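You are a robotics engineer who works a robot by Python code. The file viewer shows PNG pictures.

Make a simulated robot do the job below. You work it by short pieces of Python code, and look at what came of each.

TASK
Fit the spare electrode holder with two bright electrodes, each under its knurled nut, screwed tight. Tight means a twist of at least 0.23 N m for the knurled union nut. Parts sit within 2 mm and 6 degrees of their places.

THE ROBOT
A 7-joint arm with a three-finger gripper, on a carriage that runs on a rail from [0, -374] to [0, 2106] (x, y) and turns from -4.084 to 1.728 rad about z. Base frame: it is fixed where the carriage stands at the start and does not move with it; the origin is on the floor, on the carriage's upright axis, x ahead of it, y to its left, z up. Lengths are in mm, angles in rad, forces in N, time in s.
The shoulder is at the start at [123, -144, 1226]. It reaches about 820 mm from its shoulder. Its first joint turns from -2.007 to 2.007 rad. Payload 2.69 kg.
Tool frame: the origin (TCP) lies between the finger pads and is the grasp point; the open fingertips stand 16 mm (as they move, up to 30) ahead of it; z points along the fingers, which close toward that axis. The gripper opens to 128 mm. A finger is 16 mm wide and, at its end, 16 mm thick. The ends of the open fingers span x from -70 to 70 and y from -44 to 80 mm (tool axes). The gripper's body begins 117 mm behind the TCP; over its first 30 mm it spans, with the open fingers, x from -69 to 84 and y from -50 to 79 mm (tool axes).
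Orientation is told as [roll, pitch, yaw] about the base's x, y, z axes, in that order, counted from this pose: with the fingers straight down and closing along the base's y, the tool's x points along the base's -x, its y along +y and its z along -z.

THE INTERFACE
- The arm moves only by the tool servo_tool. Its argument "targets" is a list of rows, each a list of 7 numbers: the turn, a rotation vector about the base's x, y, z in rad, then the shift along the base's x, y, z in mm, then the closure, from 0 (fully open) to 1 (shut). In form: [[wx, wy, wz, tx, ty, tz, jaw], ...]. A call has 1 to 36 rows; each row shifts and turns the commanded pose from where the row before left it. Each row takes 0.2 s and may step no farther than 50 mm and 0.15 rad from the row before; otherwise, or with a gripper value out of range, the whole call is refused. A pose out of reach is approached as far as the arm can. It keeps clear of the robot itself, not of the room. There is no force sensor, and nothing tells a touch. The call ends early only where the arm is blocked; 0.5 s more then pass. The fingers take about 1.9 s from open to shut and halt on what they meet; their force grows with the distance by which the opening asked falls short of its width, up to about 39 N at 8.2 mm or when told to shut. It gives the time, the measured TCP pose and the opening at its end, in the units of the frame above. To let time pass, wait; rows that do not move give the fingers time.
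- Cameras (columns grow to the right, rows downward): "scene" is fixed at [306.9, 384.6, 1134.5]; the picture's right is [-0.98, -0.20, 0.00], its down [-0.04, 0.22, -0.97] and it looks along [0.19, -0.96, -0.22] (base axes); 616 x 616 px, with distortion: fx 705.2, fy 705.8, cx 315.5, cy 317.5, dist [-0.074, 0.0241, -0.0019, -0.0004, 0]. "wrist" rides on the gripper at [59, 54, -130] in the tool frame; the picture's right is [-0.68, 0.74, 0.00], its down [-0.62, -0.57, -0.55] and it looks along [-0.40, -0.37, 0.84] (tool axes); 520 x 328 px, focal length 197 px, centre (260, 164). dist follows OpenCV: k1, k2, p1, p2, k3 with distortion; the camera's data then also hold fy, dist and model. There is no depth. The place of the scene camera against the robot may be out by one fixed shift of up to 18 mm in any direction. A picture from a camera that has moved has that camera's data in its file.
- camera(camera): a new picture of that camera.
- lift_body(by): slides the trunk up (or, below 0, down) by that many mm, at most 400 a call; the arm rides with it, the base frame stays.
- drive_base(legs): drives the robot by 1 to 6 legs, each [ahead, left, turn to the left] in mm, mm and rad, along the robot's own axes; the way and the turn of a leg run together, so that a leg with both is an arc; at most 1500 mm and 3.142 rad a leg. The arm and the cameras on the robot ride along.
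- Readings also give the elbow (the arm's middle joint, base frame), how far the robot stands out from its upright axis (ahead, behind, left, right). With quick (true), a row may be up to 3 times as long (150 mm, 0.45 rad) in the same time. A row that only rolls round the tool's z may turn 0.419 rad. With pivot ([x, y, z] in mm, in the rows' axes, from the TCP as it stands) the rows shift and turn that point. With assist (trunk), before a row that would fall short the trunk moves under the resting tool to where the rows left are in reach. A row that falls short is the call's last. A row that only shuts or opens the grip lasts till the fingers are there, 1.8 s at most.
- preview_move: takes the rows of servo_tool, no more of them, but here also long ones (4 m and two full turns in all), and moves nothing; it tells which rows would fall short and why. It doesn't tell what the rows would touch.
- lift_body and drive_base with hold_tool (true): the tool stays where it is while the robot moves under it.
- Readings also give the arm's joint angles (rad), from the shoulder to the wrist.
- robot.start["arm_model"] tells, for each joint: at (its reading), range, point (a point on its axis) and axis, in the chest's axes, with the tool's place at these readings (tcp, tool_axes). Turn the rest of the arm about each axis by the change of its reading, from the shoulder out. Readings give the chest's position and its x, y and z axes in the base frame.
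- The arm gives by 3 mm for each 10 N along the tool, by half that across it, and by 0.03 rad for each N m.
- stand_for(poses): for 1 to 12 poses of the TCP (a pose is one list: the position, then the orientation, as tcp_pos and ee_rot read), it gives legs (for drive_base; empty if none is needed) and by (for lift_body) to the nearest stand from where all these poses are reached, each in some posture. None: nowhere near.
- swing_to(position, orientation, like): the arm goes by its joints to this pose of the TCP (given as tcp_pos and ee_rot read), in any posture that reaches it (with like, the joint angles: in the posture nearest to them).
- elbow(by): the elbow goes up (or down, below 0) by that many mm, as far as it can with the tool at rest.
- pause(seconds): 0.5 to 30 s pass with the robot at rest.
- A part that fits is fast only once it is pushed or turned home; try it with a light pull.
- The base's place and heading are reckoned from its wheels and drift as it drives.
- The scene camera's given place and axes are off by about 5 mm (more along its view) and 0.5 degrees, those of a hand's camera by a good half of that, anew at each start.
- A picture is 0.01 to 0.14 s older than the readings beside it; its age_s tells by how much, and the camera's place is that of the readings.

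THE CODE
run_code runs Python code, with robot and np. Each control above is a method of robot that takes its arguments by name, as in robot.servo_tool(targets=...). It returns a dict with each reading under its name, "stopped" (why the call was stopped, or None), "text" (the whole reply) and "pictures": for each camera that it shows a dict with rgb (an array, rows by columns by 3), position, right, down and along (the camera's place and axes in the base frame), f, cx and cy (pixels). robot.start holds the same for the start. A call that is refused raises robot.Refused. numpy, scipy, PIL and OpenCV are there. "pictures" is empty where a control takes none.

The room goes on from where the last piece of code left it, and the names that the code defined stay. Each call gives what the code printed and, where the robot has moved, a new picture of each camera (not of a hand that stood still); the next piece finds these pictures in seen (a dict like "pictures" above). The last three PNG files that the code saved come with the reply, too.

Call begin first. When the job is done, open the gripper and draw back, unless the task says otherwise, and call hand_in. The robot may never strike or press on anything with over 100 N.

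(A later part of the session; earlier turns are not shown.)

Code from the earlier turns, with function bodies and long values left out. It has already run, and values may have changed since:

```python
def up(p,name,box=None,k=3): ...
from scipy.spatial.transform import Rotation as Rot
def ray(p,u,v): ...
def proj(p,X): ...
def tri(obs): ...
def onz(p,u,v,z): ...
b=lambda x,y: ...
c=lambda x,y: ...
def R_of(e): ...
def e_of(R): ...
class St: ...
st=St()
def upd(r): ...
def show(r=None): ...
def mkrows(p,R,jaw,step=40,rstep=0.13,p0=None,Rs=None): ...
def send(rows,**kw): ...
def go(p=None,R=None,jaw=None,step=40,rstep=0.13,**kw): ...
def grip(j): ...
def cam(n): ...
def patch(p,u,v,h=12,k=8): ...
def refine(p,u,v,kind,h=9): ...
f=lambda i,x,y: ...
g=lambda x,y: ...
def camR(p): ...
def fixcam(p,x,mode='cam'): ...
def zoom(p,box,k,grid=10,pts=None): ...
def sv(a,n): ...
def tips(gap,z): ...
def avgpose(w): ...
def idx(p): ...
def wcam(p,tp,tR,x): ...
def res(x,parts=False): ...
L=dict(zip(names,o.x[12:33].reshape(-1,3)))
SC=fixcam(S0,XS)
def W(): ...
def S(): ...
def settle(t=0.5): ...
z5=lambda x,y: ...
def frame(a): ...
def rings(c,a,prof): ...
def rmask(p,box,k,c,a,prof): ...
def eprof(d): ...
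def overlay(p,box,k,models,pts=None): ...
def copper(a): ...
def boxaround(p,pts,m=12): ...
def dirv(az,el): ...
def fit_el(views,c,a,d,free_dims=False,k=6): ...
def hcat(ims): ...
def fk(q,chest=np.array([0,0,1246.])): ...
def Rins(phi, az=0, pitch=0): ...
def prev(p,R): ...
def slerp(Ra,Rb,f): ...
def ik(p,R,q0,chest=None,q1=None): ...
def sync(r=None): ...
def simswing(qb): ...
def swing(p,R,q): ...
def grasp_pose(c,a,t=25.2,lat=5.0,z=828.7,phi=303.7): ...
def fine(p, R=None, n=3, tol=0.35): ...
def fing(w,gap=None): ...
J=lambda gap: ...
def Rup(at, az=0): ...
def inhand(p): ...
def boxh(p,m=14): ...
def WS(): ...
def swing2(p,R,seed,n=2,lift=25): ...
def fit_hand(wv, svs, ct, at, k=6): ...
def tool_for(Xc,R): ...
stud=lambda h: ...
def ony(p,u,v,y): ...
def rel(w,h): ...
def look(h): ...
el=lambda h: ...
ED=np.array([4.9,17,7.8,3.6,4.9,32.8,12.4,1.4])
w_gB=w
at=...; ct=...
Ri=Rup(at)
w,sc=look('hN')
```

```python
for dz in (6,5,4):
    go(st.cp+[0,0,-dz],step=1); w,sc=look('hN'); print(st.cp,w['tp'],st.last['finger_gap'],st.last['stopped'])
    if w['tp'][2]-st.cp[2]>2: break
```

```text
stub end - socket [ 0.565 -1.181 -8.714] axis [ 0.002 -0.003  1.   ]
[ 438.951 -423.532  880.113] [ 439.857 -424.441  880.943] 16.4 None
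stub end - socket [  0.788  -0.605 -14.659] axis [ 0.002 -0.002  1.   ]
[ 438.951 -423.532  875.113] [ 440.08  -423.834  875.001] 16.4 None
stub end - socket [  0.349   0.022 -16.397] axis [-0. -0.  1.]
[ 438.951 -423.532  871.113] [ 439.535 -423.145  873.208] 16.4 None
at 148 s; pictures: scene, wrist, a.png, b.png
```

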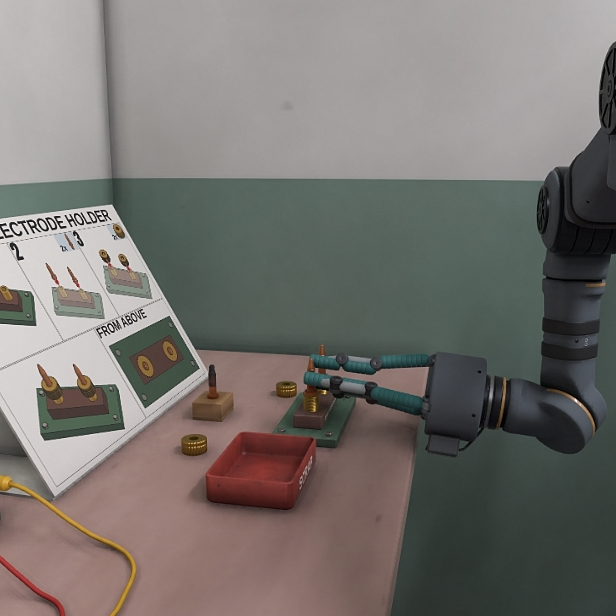

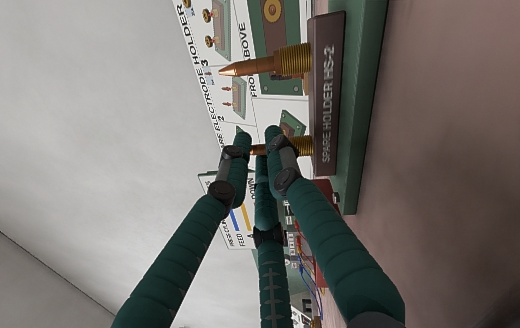

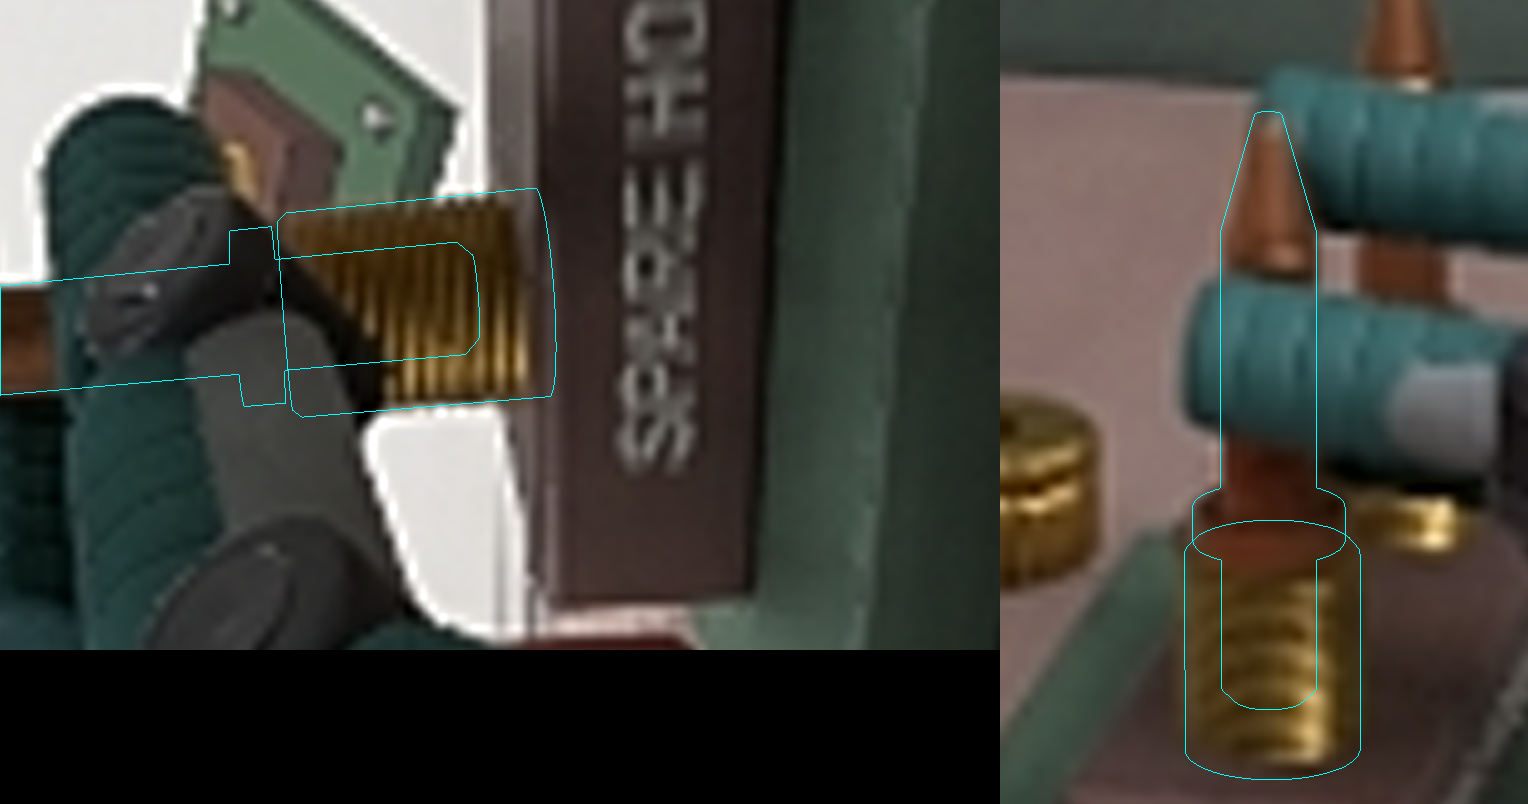

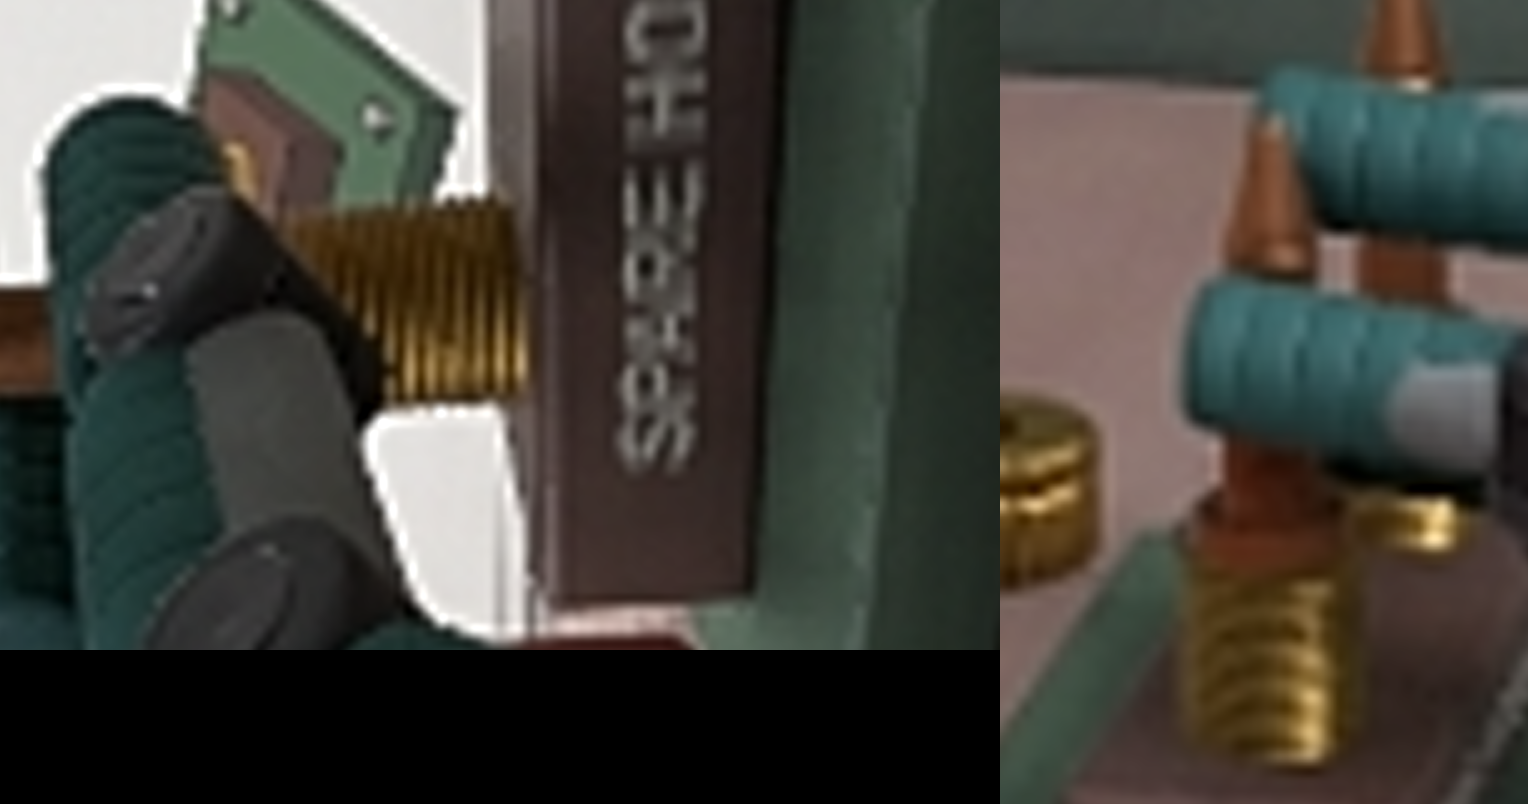

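```python
go(st.cp+[0,0,1.2],jaw=J(17)); 
send([[0,0,0,0,-0.31,1.1,J(g_)] for g_ in (20,22.5,25,27.5)]); settle(); show()
go(st.cp+[-22,0,3],step=6); go(st.cp+[0,0,55],step=20); w,sc=WS(); show()
el=lambda h:(L[h],np.array([0,0,1.]),eprof(ED)[2:])
sv(hcat([overlay(sc,(290,335,345,420),10,[el('hF'),el('hN')]),overlay(w,(270,30,390,170),6,[el('hF'),el('hN')])]),'a.png')
```

```text
t 150.0 p [440.3, -424.0, 876.5] e [-1.694, 0.581, 1.501] gap 27.6 q [1.047, 0.443, 1.789, 1.436, -0.798, -2.07, -1.539] elb [160.0, -408.1, 1082.4] stop None
t 152.7 p [418.5, -423.8, 933.5] e [-1.694, 0.581, 1.501] gap 27.6 q [1.058, 0.504, 1.581, 1.71, -0.88, -2.059, -1.613] elb [140.6, -424.0, 1142.7] stop None
at 153 s; pictures: scene, wrist, a.png
```

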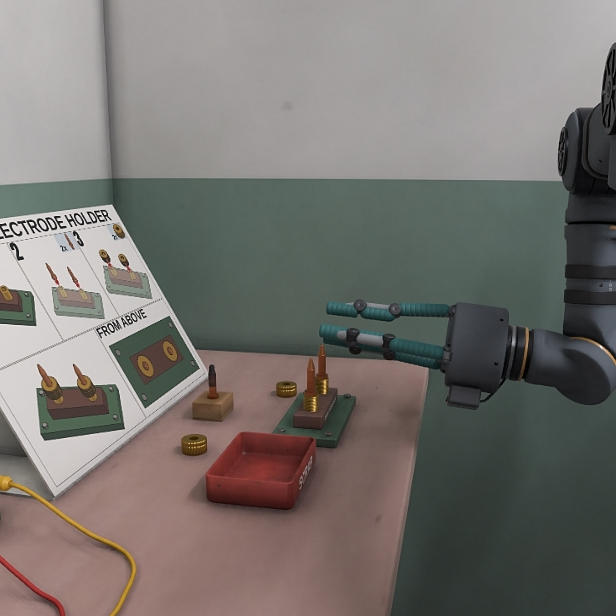

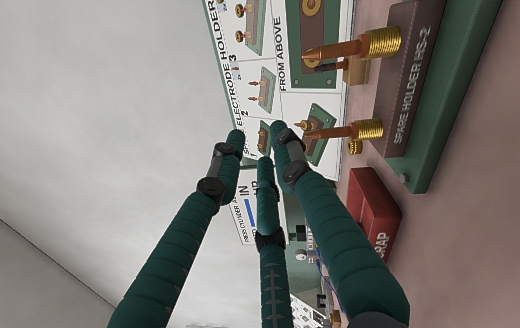

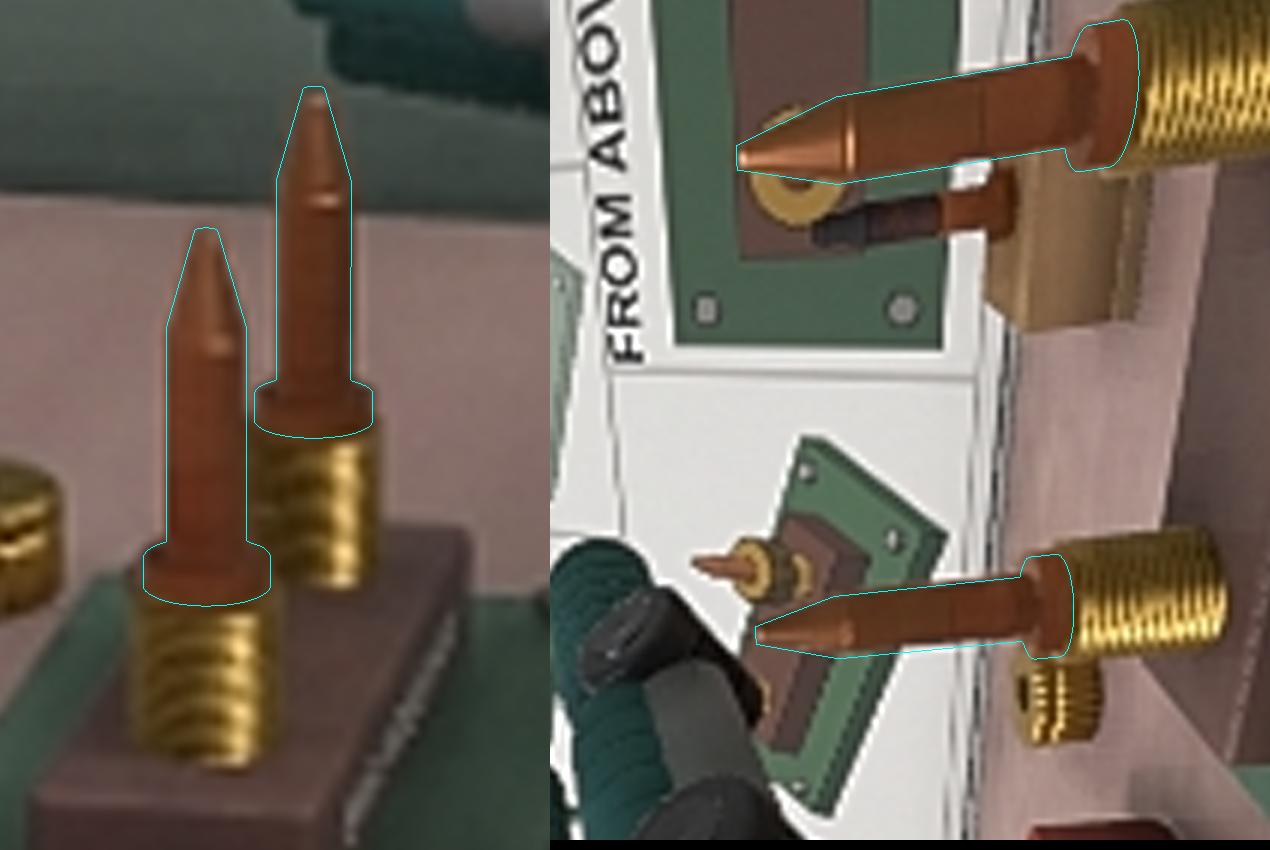

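```python
go([430,-460,1020],Rins(300),rstep=0.06); show()
swing2([430,-340,1020],R_of([0,0,0.8]),[0.8,0,0.5,2.0,-0.2,0.8,-1.8])
n2=np.array([581.9,-334.3,816])
go([560,-330,970],R_of([0,0,0.8]),jaw=0.45); show()
NV=[]
for yaw in [0.0,1.5]:
    go([582,-334,885],R_of([0,0,yaw]),step=25); w,sc=WS(); show(); NV.append(w)
nutm=lambda c,R=14,H=16:(np.array(c),np.array([0,0,1.]),[(-H,R),(0,R)])
hole=lambda c,r=5.5:(np.array(c),np.array([0,0,1.]),[(-0.01,r),(0,r)])
sv(hcat([overlay(p,boxaround(p,[n2],24),12,[nutm(n2),hole(n2)]) for p in NV+[SC]]),'a.png')
print([boxaround(p,[n2],24) for p in NV+[SC]])
print(robot.stand_for(poses=[[526,-552,831,0,0,0],[526,-552,950,0,0,0]])['text'])
```

```text
t 153.7 p [429.2, -457.3, 1020.3] e [-1.565, 0.522, 1.569] gap 27.6 q [1.038, 0.501, 1.194, 1.915, -0.925, -1.902, -1.447] elb [149.9, -414.4, 1252.0] stop None
mid [ 443.032 -512.365  995.15 ] [ 0.919  0.125  0.564  2.251 -0.302 -0.547 -1.799] 8.267815865478546e-14
t 155.9 p [442.6, -512.1, 994.1] e [-0.697, 0.385, 1.227] gap 27.6 q [0.862, 0.213, 0.56, 2.246, -0.349, -0.543, -1.778] elb [250.0, -277.7, 1401.5] stop None
t 158.3 p [430.4, -340.7, 1021.6] e [-0.002, 0.004, 0.804] gap 27.6 q [0.777, -0.056, 0.41, 1.883, -0.269, 0.988, -1.784] elb [283.3, -207.8, 1431.9] stop None
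t 159.7 p [558.9, -331.9, 972.4] e [-0.001, 0.002, 0.804] gap 70.1 q [0.644, -0.079, 0.801, 1.368, -0.314, 1.141, -1.677] elb [380.4, -217.7, 1351.9] stop None
t 162.2 p [581.1, -334.4, 885.3] e [0.0, 0.0, 0.002] gap 70.1 q [0.531, 0.052, 1.04, 1.264, -0.258, 0.977, -0.845] elb [415.5, -225.5, 1293.4] stop None
t 165.4 p [582.1, -334.7, 884.8] e [-0.001, 0.0, 1.497] gap 70.1 q [0.691, -0.162, 1.047, 1.243, -0.265, 0.993, -2.29] elb [407.7, -232.9, 1289.6] stop None
[(235, 102, 283, 150), (236, 102, 284, 150), (170, 413, 218, 461)]
legs: [[0.0, -224.8, 0.0]]
by: 0.0
at 165 s; pictures: scene, wrist, a.png
```

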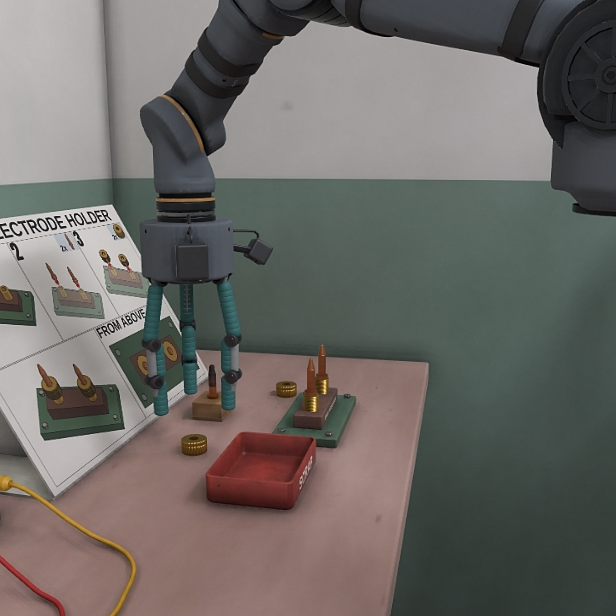

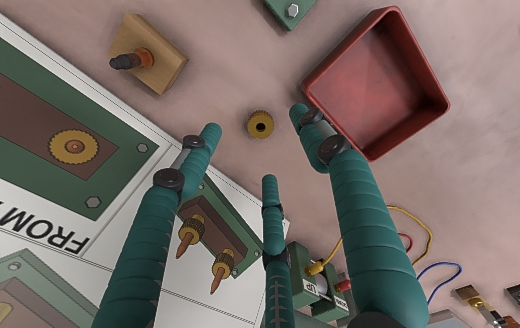

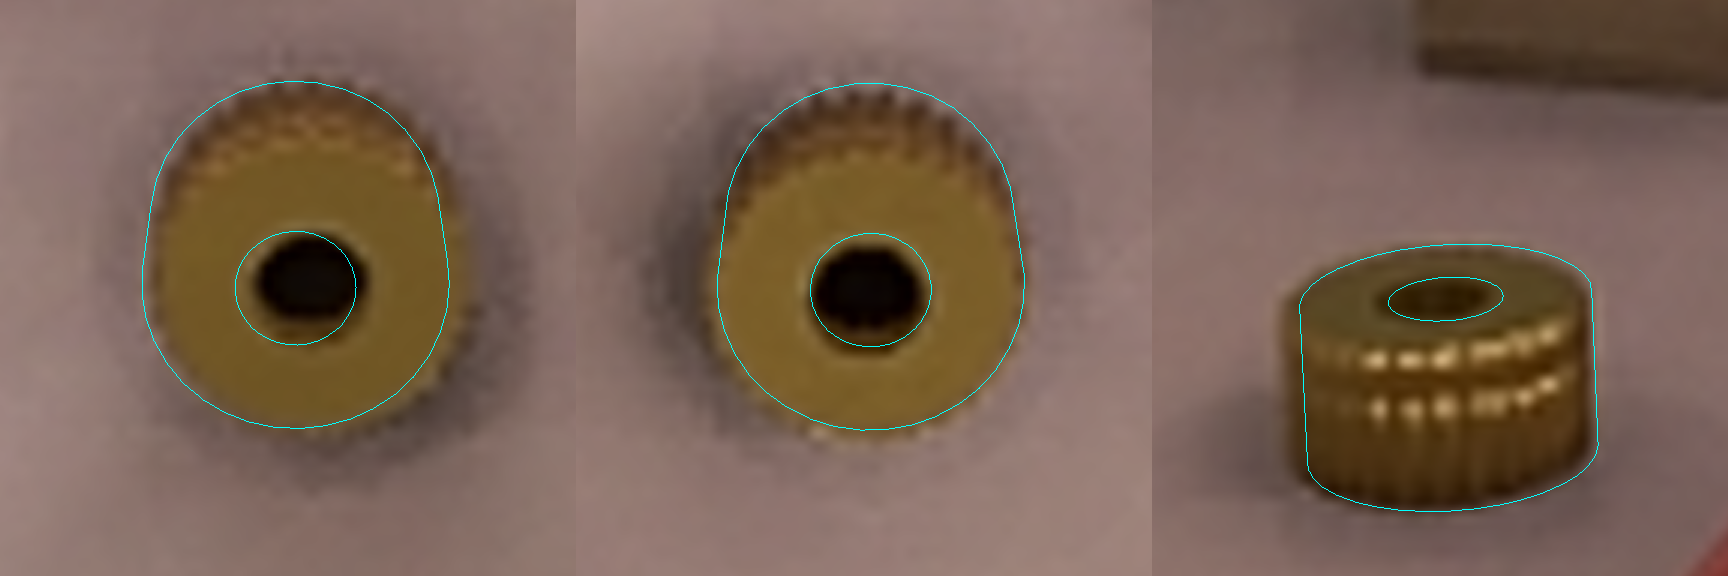

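```python
n2,e=tri([(NV[0],235+311/12,102+291/12),(NV[1],236+290/12,102+298/12),(SC,170+286/12,413+299/12)]); print(n2,e)
go([n2[0],n2[1],860],R_of([0,0,1.5]),jaw=J(44)); settle(0.8)
go([n2[0],n2[1],840],step=8); w,sc=WS(); e=w['tp']-st.cp; print(e)
go([n2[0]-0.6*e[0],n2[1]-0.6*e[1],831.5],step=4); w,sc=WS(); print(w['tp'])
a1=overlay(sc,(150,400,240,470),8,fing(w))
send([[0,0,0,0,0,0,J(g_)] for g_ in np.arange(40,24.9,-2.5)]); w,sc=WS(); show(); zgrip=w['tp'][2]; print(w['tp'])
go(st.cp+[0,0,20],step=6); w,sc=WS(); show()
nh=lambda w:nutm(w['tp']+w['tR']@np.array([0,0,zgrip-816]),14.8)
sv(hcat([a1,overlay(w,(220,115,300,185),8,[nh(w)]),overlay(sc,(160,385,230,455),8,[nh(w)])]),'a.png')
```

```text
[ 582.787 -333.806  815.936] [0.5, 0.3, 0.3]
[ 1.107 -2.174  0.128]
[ 581.957 -332.923  831.694]
t 172.5 p [582.6, -333.8, 831.6] e [-0.001, 0.002, 1.497] gap 27.7 q [0.686, -0.157, 1.173, 1.216, -0.23, 0.874, -2.253] elb [420.6, -242.3, 1255.0] stop None
[ 582.109 -334.162  831.358]
t 174.2 p [580.9, -334.6, 853.0] e [-0.002, 0.0, 1.497] gap 27.7 q [0.688, -0.159, 1.122, 1.237, -0.241, 0.911, -2.265] elb [417.0, -239.5, 1271.9] stop None
at 174 s; pictures: scene, wrist, a.png
```

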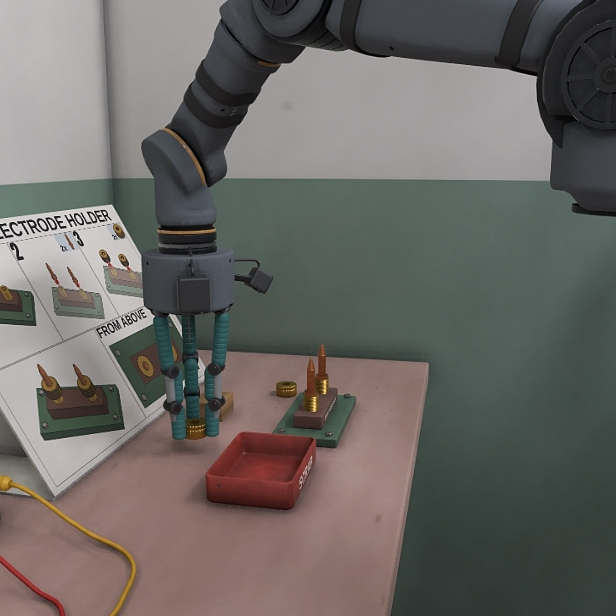

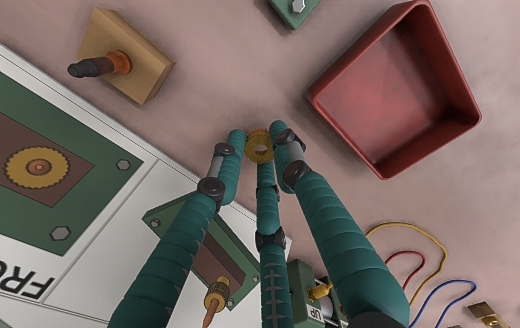

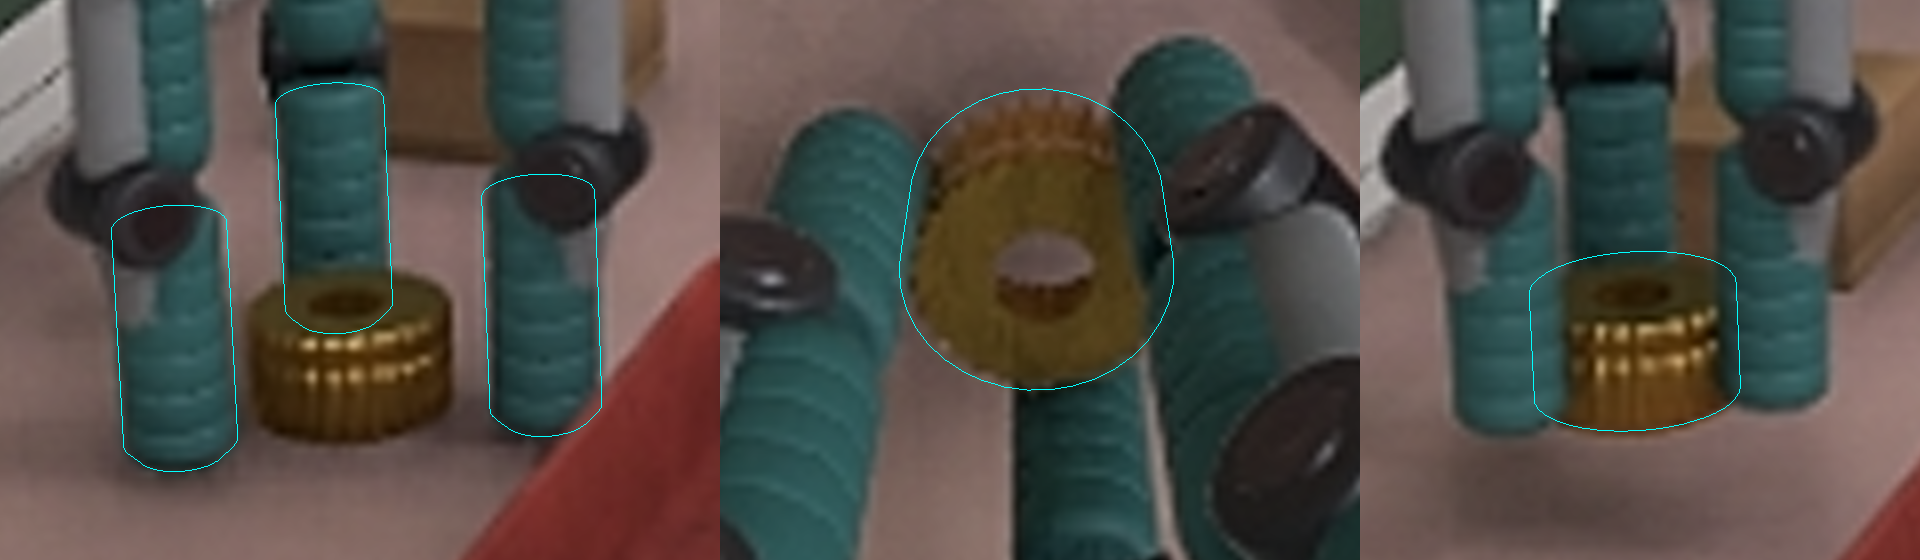

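```python
go([578,-334,965],jaw=J(24)); hx,hy=L['hF'][:2]
go([hx,hy,965],R_of([0,0,1.5]),step=30); settle(); show(); print(st.last['text'])
errs=[]
for z in (945,937,931):
    go([hx,hy,z],step=8); w,sc=WS(); errs.append(w['tp']-st.cp); print(errs[-1],Rot.from_matrix(w['tR']@st.cR.T).as_rotvec())
def lookn(h,w=None,sc=None):
    if w is None: w,sc=WS()
    u,v=proj(sc,L[h])[0]; u,v=int(u),int(v)
    sv(hcat([overlay(w,(220,105,300,185),10,[nh(w),el(h)]),overlay(sc,(u-35,v-65,u+35,v+25),9,[nh(w),el(h)])]),'a.png')
    sv(hcat([zoom(w,(220,105,300,185),10),zoom(sc,(u-35,v-65,u+35,v+25),9)]),'b.png')
    print('cmd',st.cp,'meas',w['tp'],'rot err',Rot.from_matrix(w['tR']@st.cR.T).as_rotvec(),'gap',st.last['finger_gap']); return w,sc
lookn('hF',w,sc);
```

```text
t 177.6 p [461.9, -487.3, 965.5] e [-0.002, 0.002, 1.497] gap 27.7 q [0.916, -0.049, 0.935, 1.112, -0.36, 1.286, -2.723] elb [316.4, -317.0, 1321.3] stop None
clock: 177.6
tcp_pos: [461.9, -487.3, 965.5]
ee_rot: [-0.002, 0.002, 1.497]
finger_gap: 27.7
joint angles: [0.916, -0.049, 0.935, 1.112, -0.36, 1.286, -2.723]
elbow: [316.4, -317.0, 1321.3]
trunk travel left (down, up): [-796.0, 194.0]
robot x, y, heading: [0.0, -0.5, 0.004]
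stands out: [519.0, 219.0, 2317.0, 584.0]
chest position: [-0.3, 0.5, 1179.3]
chest axes: [[1.0, 0.0, 0.0], [0.0, 1.0, 0.0], [0.0, 0.0, 1.0]]
[ 0.447 -0.484 -1.033] [-0.    -0.001 -0.004]
[ 0.783 -0.121  0.225] [-0.001 -0.001 -0.004]
[-0.463 -0.226 -0.084] [-0.    -0.001 -0.003]
cmd [ 461.881 -487.355  931.   ] meas [ 461.418 -487.582  930.916] rot err [-0.    -0.001 -0.003] gap 27.7
at 181 s; pictures: scene, wrist, a.png, b.png
```

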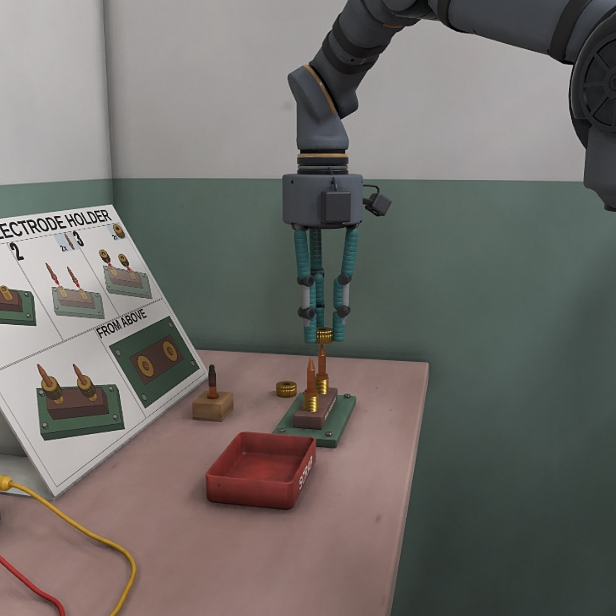

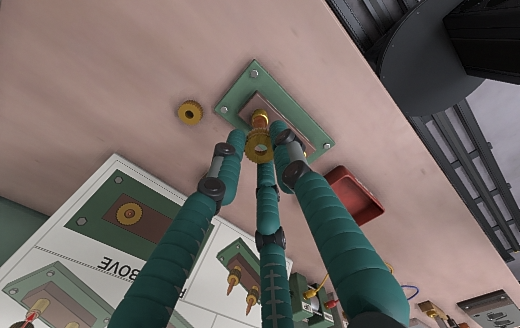

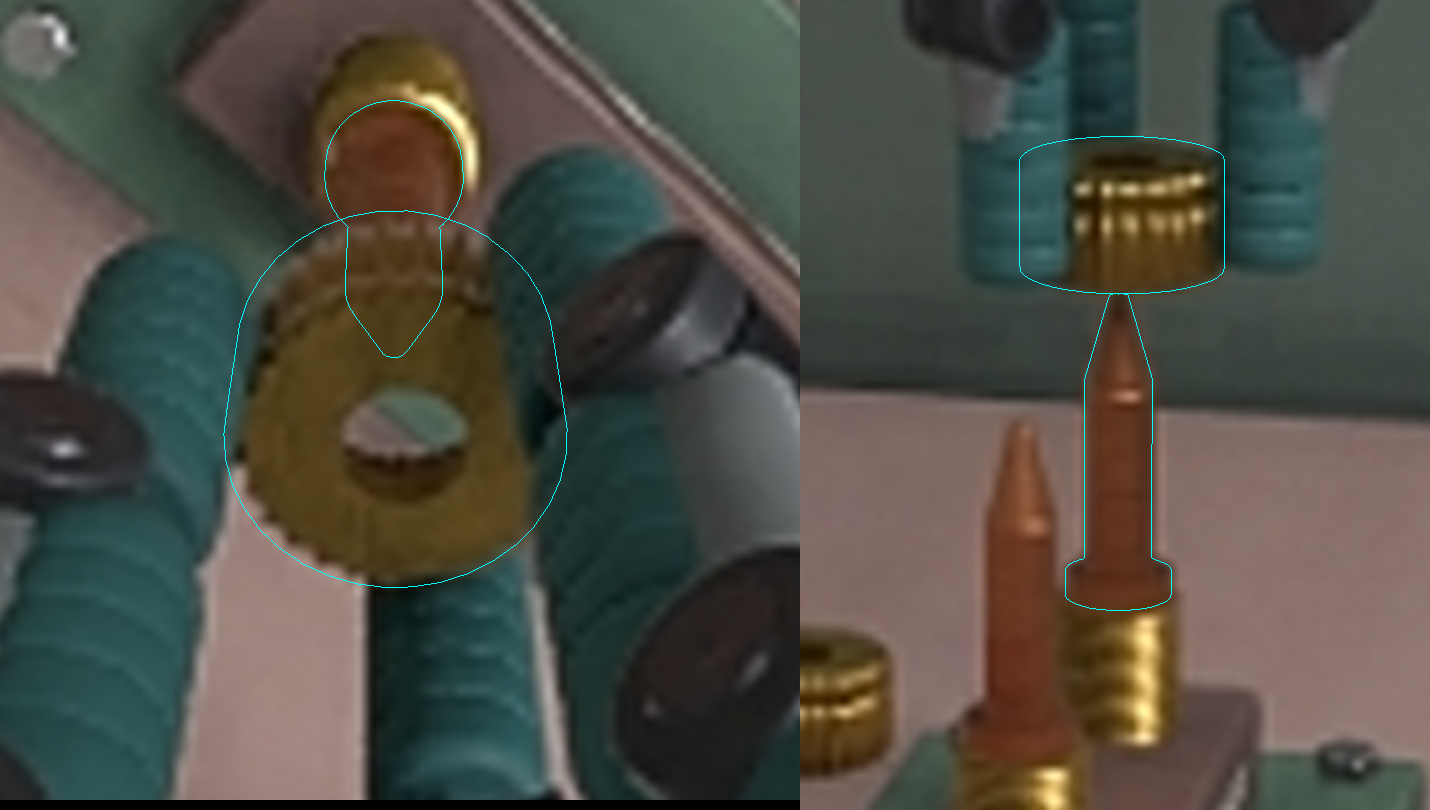

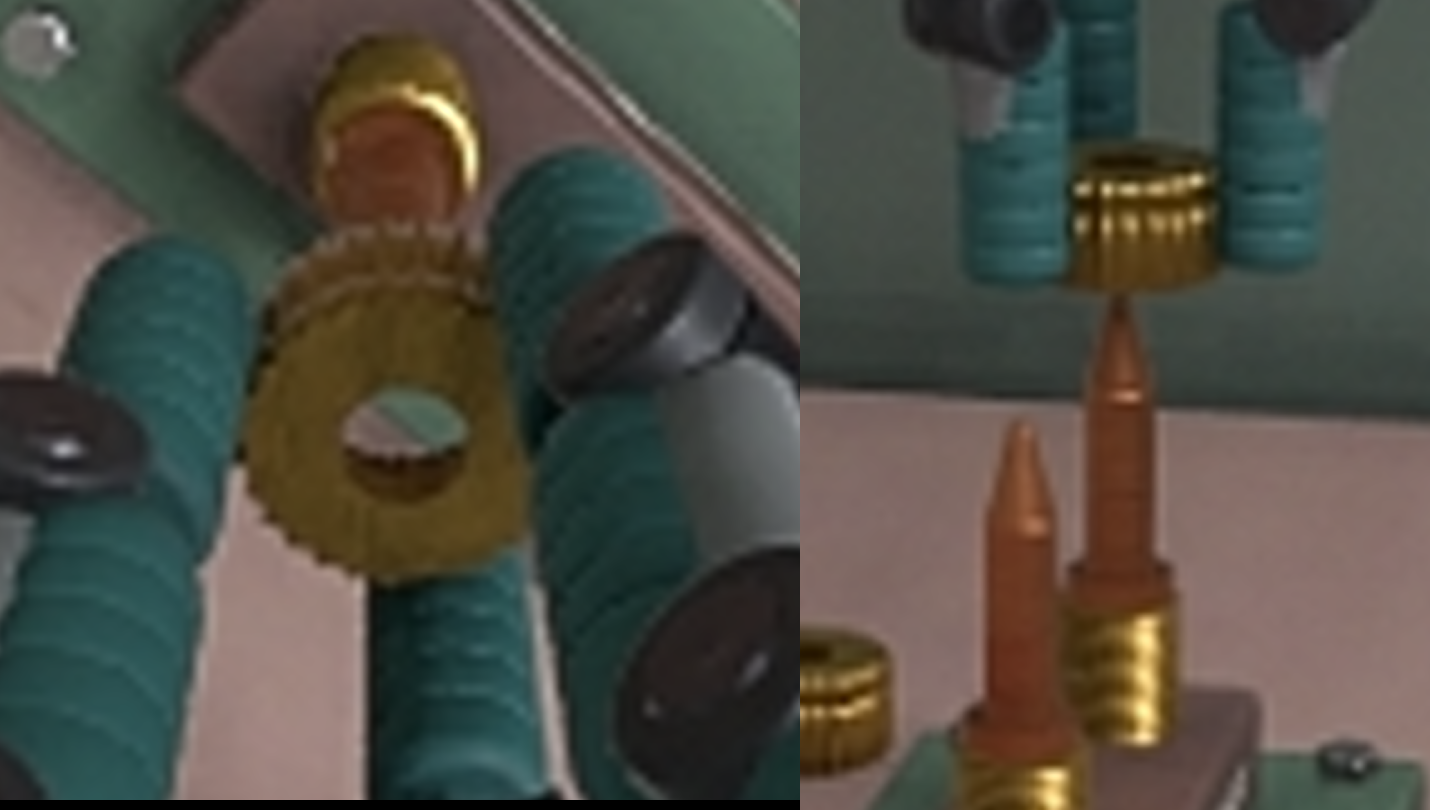

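```python
go(st.cp+[0.5,-0.5,0]); go(st.cp+[0,0,-23],step=4); w,sc=lookn('hF')
```

```text
cmd [ 462.381 -487.855  908.   ] meas [ 462.305 -487.561  907.521] rot err [-0.    -0.001 -0.004] gap 27.7
at 184 s; pictures: scene, wrist, a.png, b.png
```

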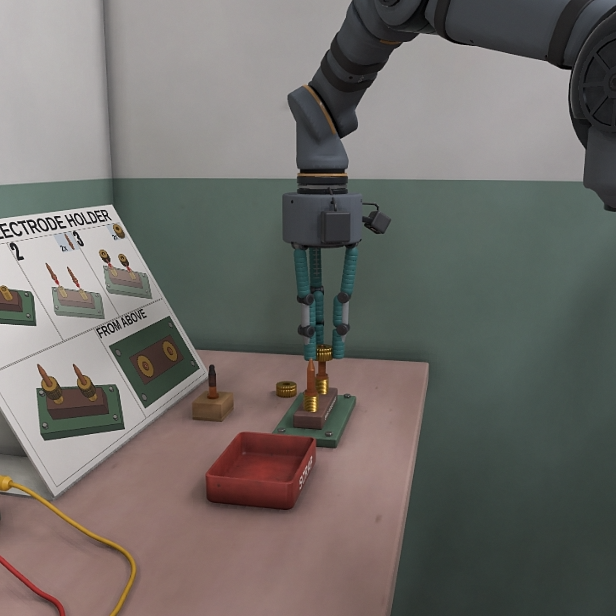

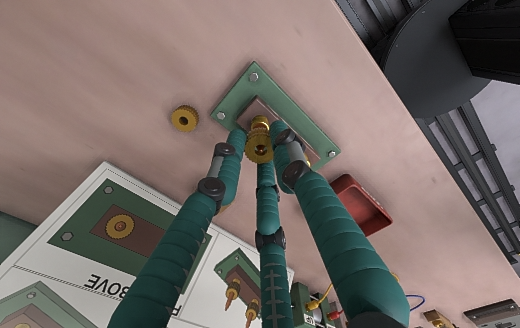

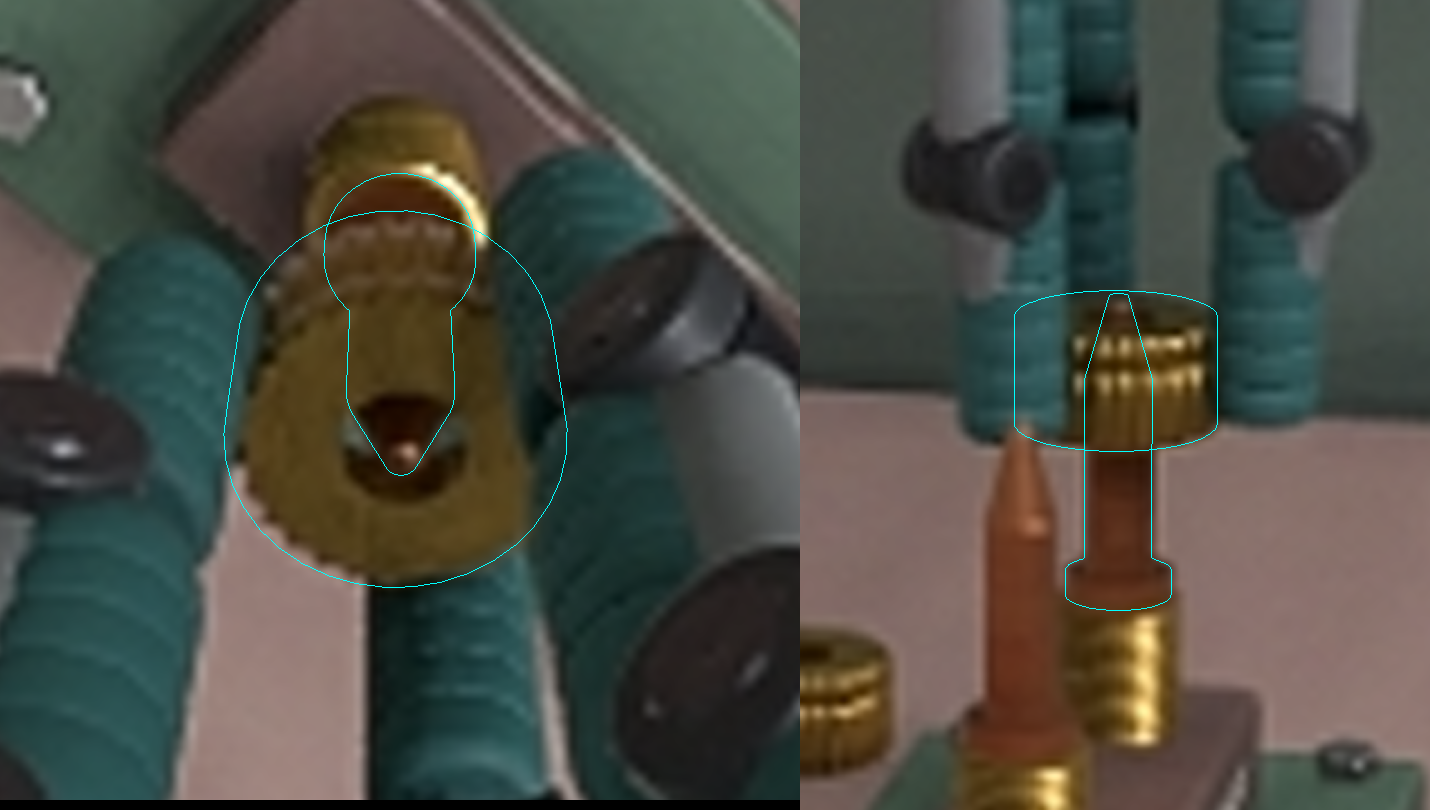

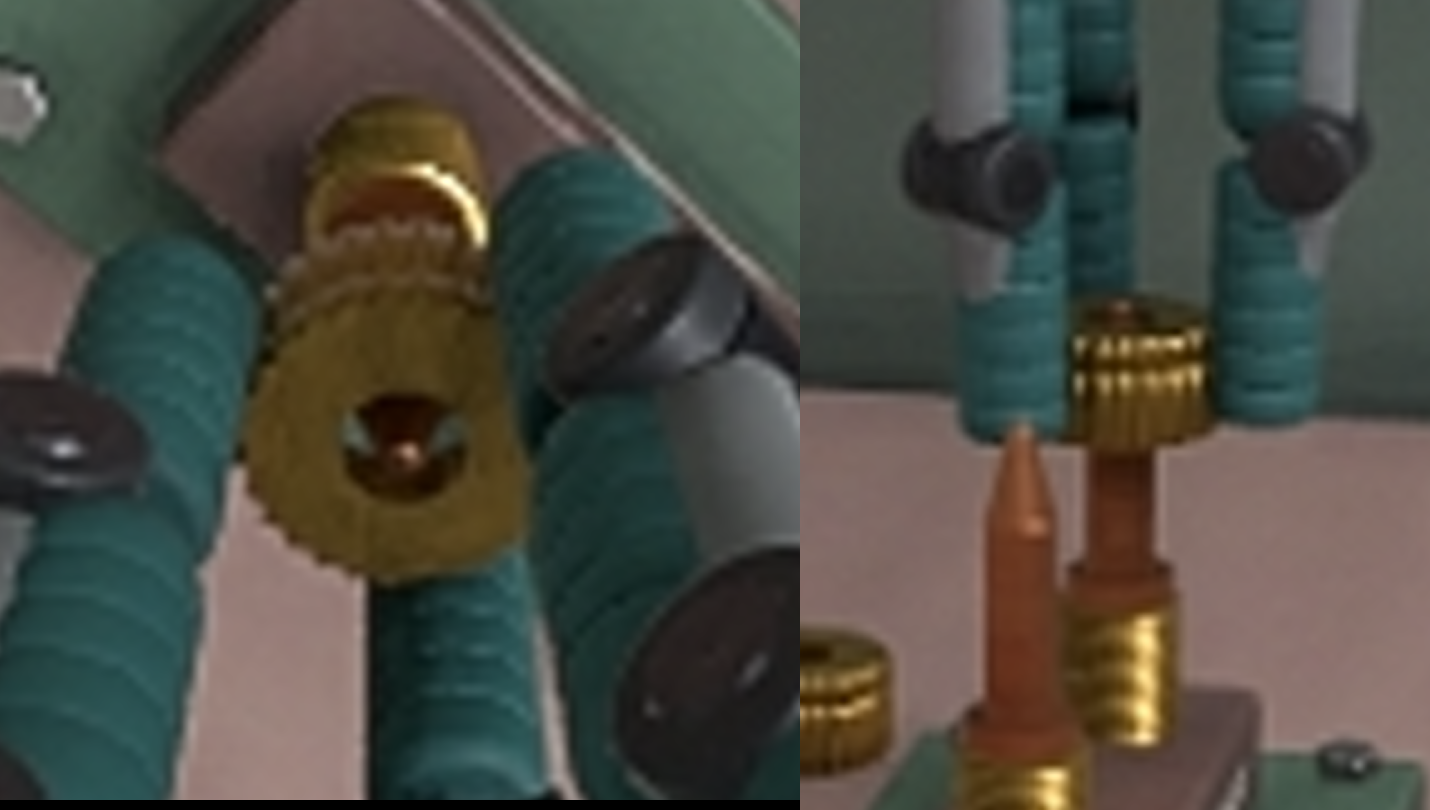

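```python
go(st.cp+[0,0,-12],step=2); settle(); print(st.cp,W()['tp'])
go(st.cp+[0,0,-10],step=2); settle(); print(st.cp,W()['tp'])
def feel(zmin,dz=1.5,lag=2.0):
    while st.cp[2]>zmin:
        go(st.cp+[0,0,-dz]); settle(); w=W(); print(st.cp[2],w['tp'],st.last['finger_gap'])
        if w['tp'][2]-st.cp[2]>lag: break
feel(870)
w,sc=lookn('hF')
```

```text
[ 462.381 -487.855  896.   ] [ 461.935 -488.345  896.096]
[ 462.381 -487.855  886.   ] [ 460.609 -488.058  887.101]
884.4999999999998 [ 461.558 -488.186  884.812] 27.7
882.9999999999998 [ 461.206 -487.948  883.533] 27.7
881.4999999999998 [ 461.688 -488.225  880.412] 27.7
879.9999999999998 [ 461.729 -488.23   880.378] 27.7
878.4999999999998 [ 461.66  -488.162  880.329] 27.7
876.9999999999998 [ 461.71  -488.151  880.358] 27.7
cmd [ 462.381 -487.855  877.   ] meas [ 461.712 -488.151  880.359] rot err [-0.002 -0.003 -0.003] gap 27.7
at 194 s; pictures: scene, wrist, a.png, b.png
```

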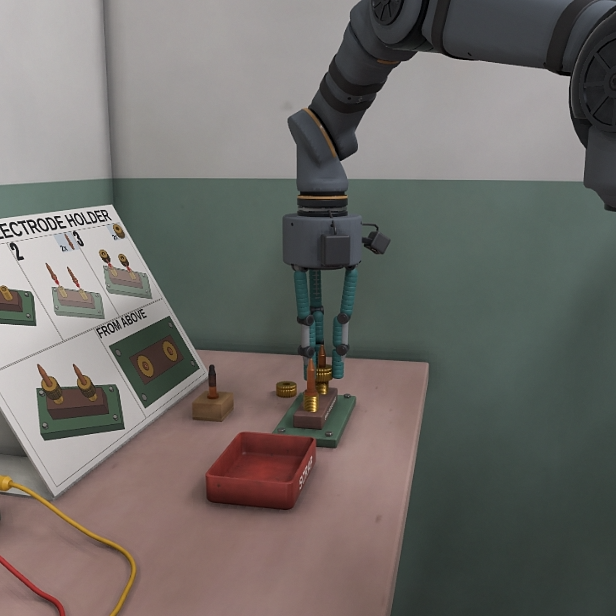

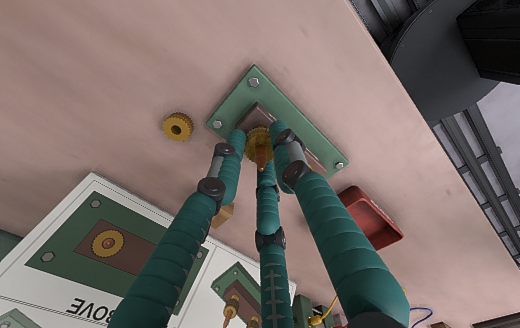

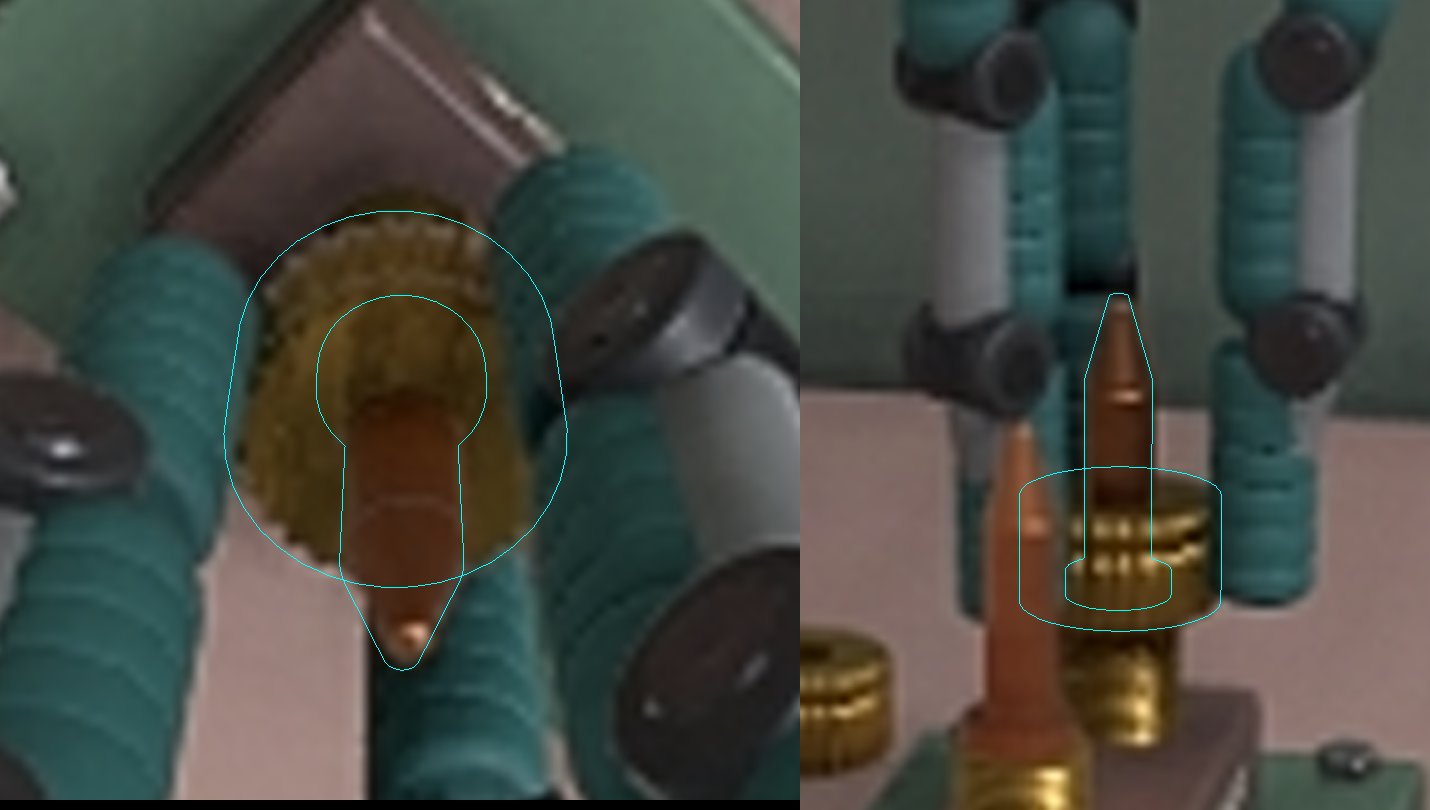

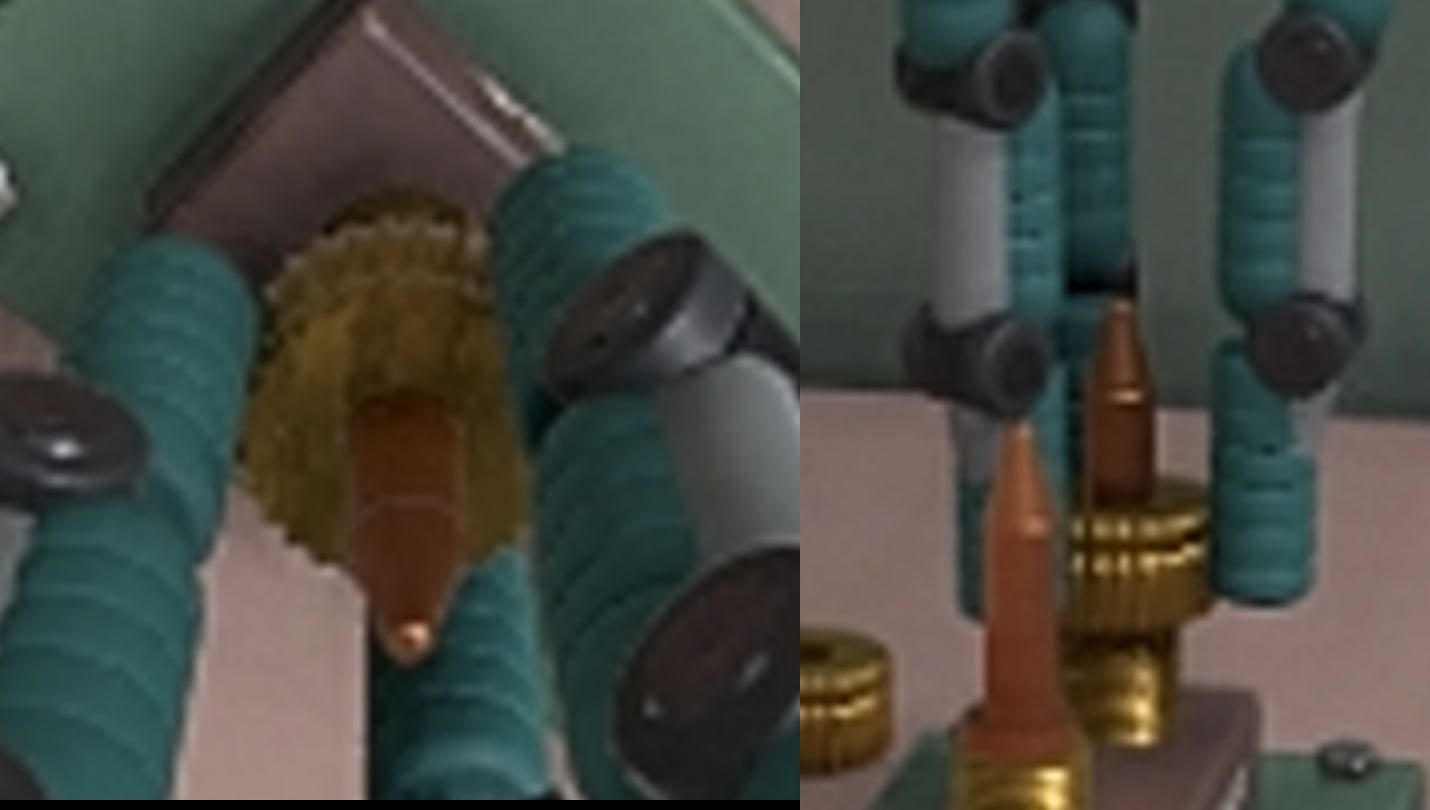

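```python
st.yaw=1.5
def lagz(w): return Rot.from_matrix(w['tR']@st.cR.T).as_rotvec()[2]
def turn(da,pitch=1.5,rs=0.2,jaw=None):
    n=max(1,int(np.ceil(abs(da)/rs))); jaw=st.jaw if jaw is None else jaw
    r=send([[0,0,da/n,0,0,pitch*da/n/(2*np.pi),jaw]]*n); st.yaw+=da; return r
LOG=[]
def rd():
    settle(); w=W(); LOG.append((st.yaw,w)); print('yaw %.2f lag %.4f cz %.1f'%(st.yaw,lagz(w),st.cp[2]),w['tp'],'gap',st.last['finger_gap'],'q',st.last['joint angles'][0],st.last['joint angles'][6],st.last['stopped']); return w
go(st.cp+[-0.3,0,1.5]); rd()
for i in range(5):
    r=turn(-0.6); w=rd()
    if r['stopped'] or lagz(w)>0.012: break
w,sc=lookn('hF')
```

```text
yaw 1.50 lag -0.0029 cz 878.5 [ 461.638 -488.185  880.353] gap 27.7 q 0.911 -2.648 None
yaw 0.90 lag 0.0004 cz 878.4 [ 461.909 -487.38   880.458] gap 27.7 q 0.843 -2.079 None
yaw 0.30 lag -0.0003 cz 878.2 [ 461.841 -487.977  880.995] gap 27.7 q 0.768 -1.503 None
yaw -0.30 lag -0.0013 cz 878.1 [ 461.878 -487.9    880.42 ] gap 27.7 q 0.693 -0.927 None
yaw -0.90 lag -0.0038 cz 877.9 [ 461.195 -486.833  879.864] gap 27.7 q 0.62 -0.356 None
yaw -1.50 lag -0.0023 cz 877.8 [ 462.301 -487.227  880.547] gap 27.7 q 0.548 0.211 None
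cmd [ 462.081 -487.855  877.784] meas [ 462.309 -487.264  880.562] rot err [ 0.    -0.001 -0.002] gap 27.7
at 203 s; pictures: scene, wrist, a.png, b.png
```

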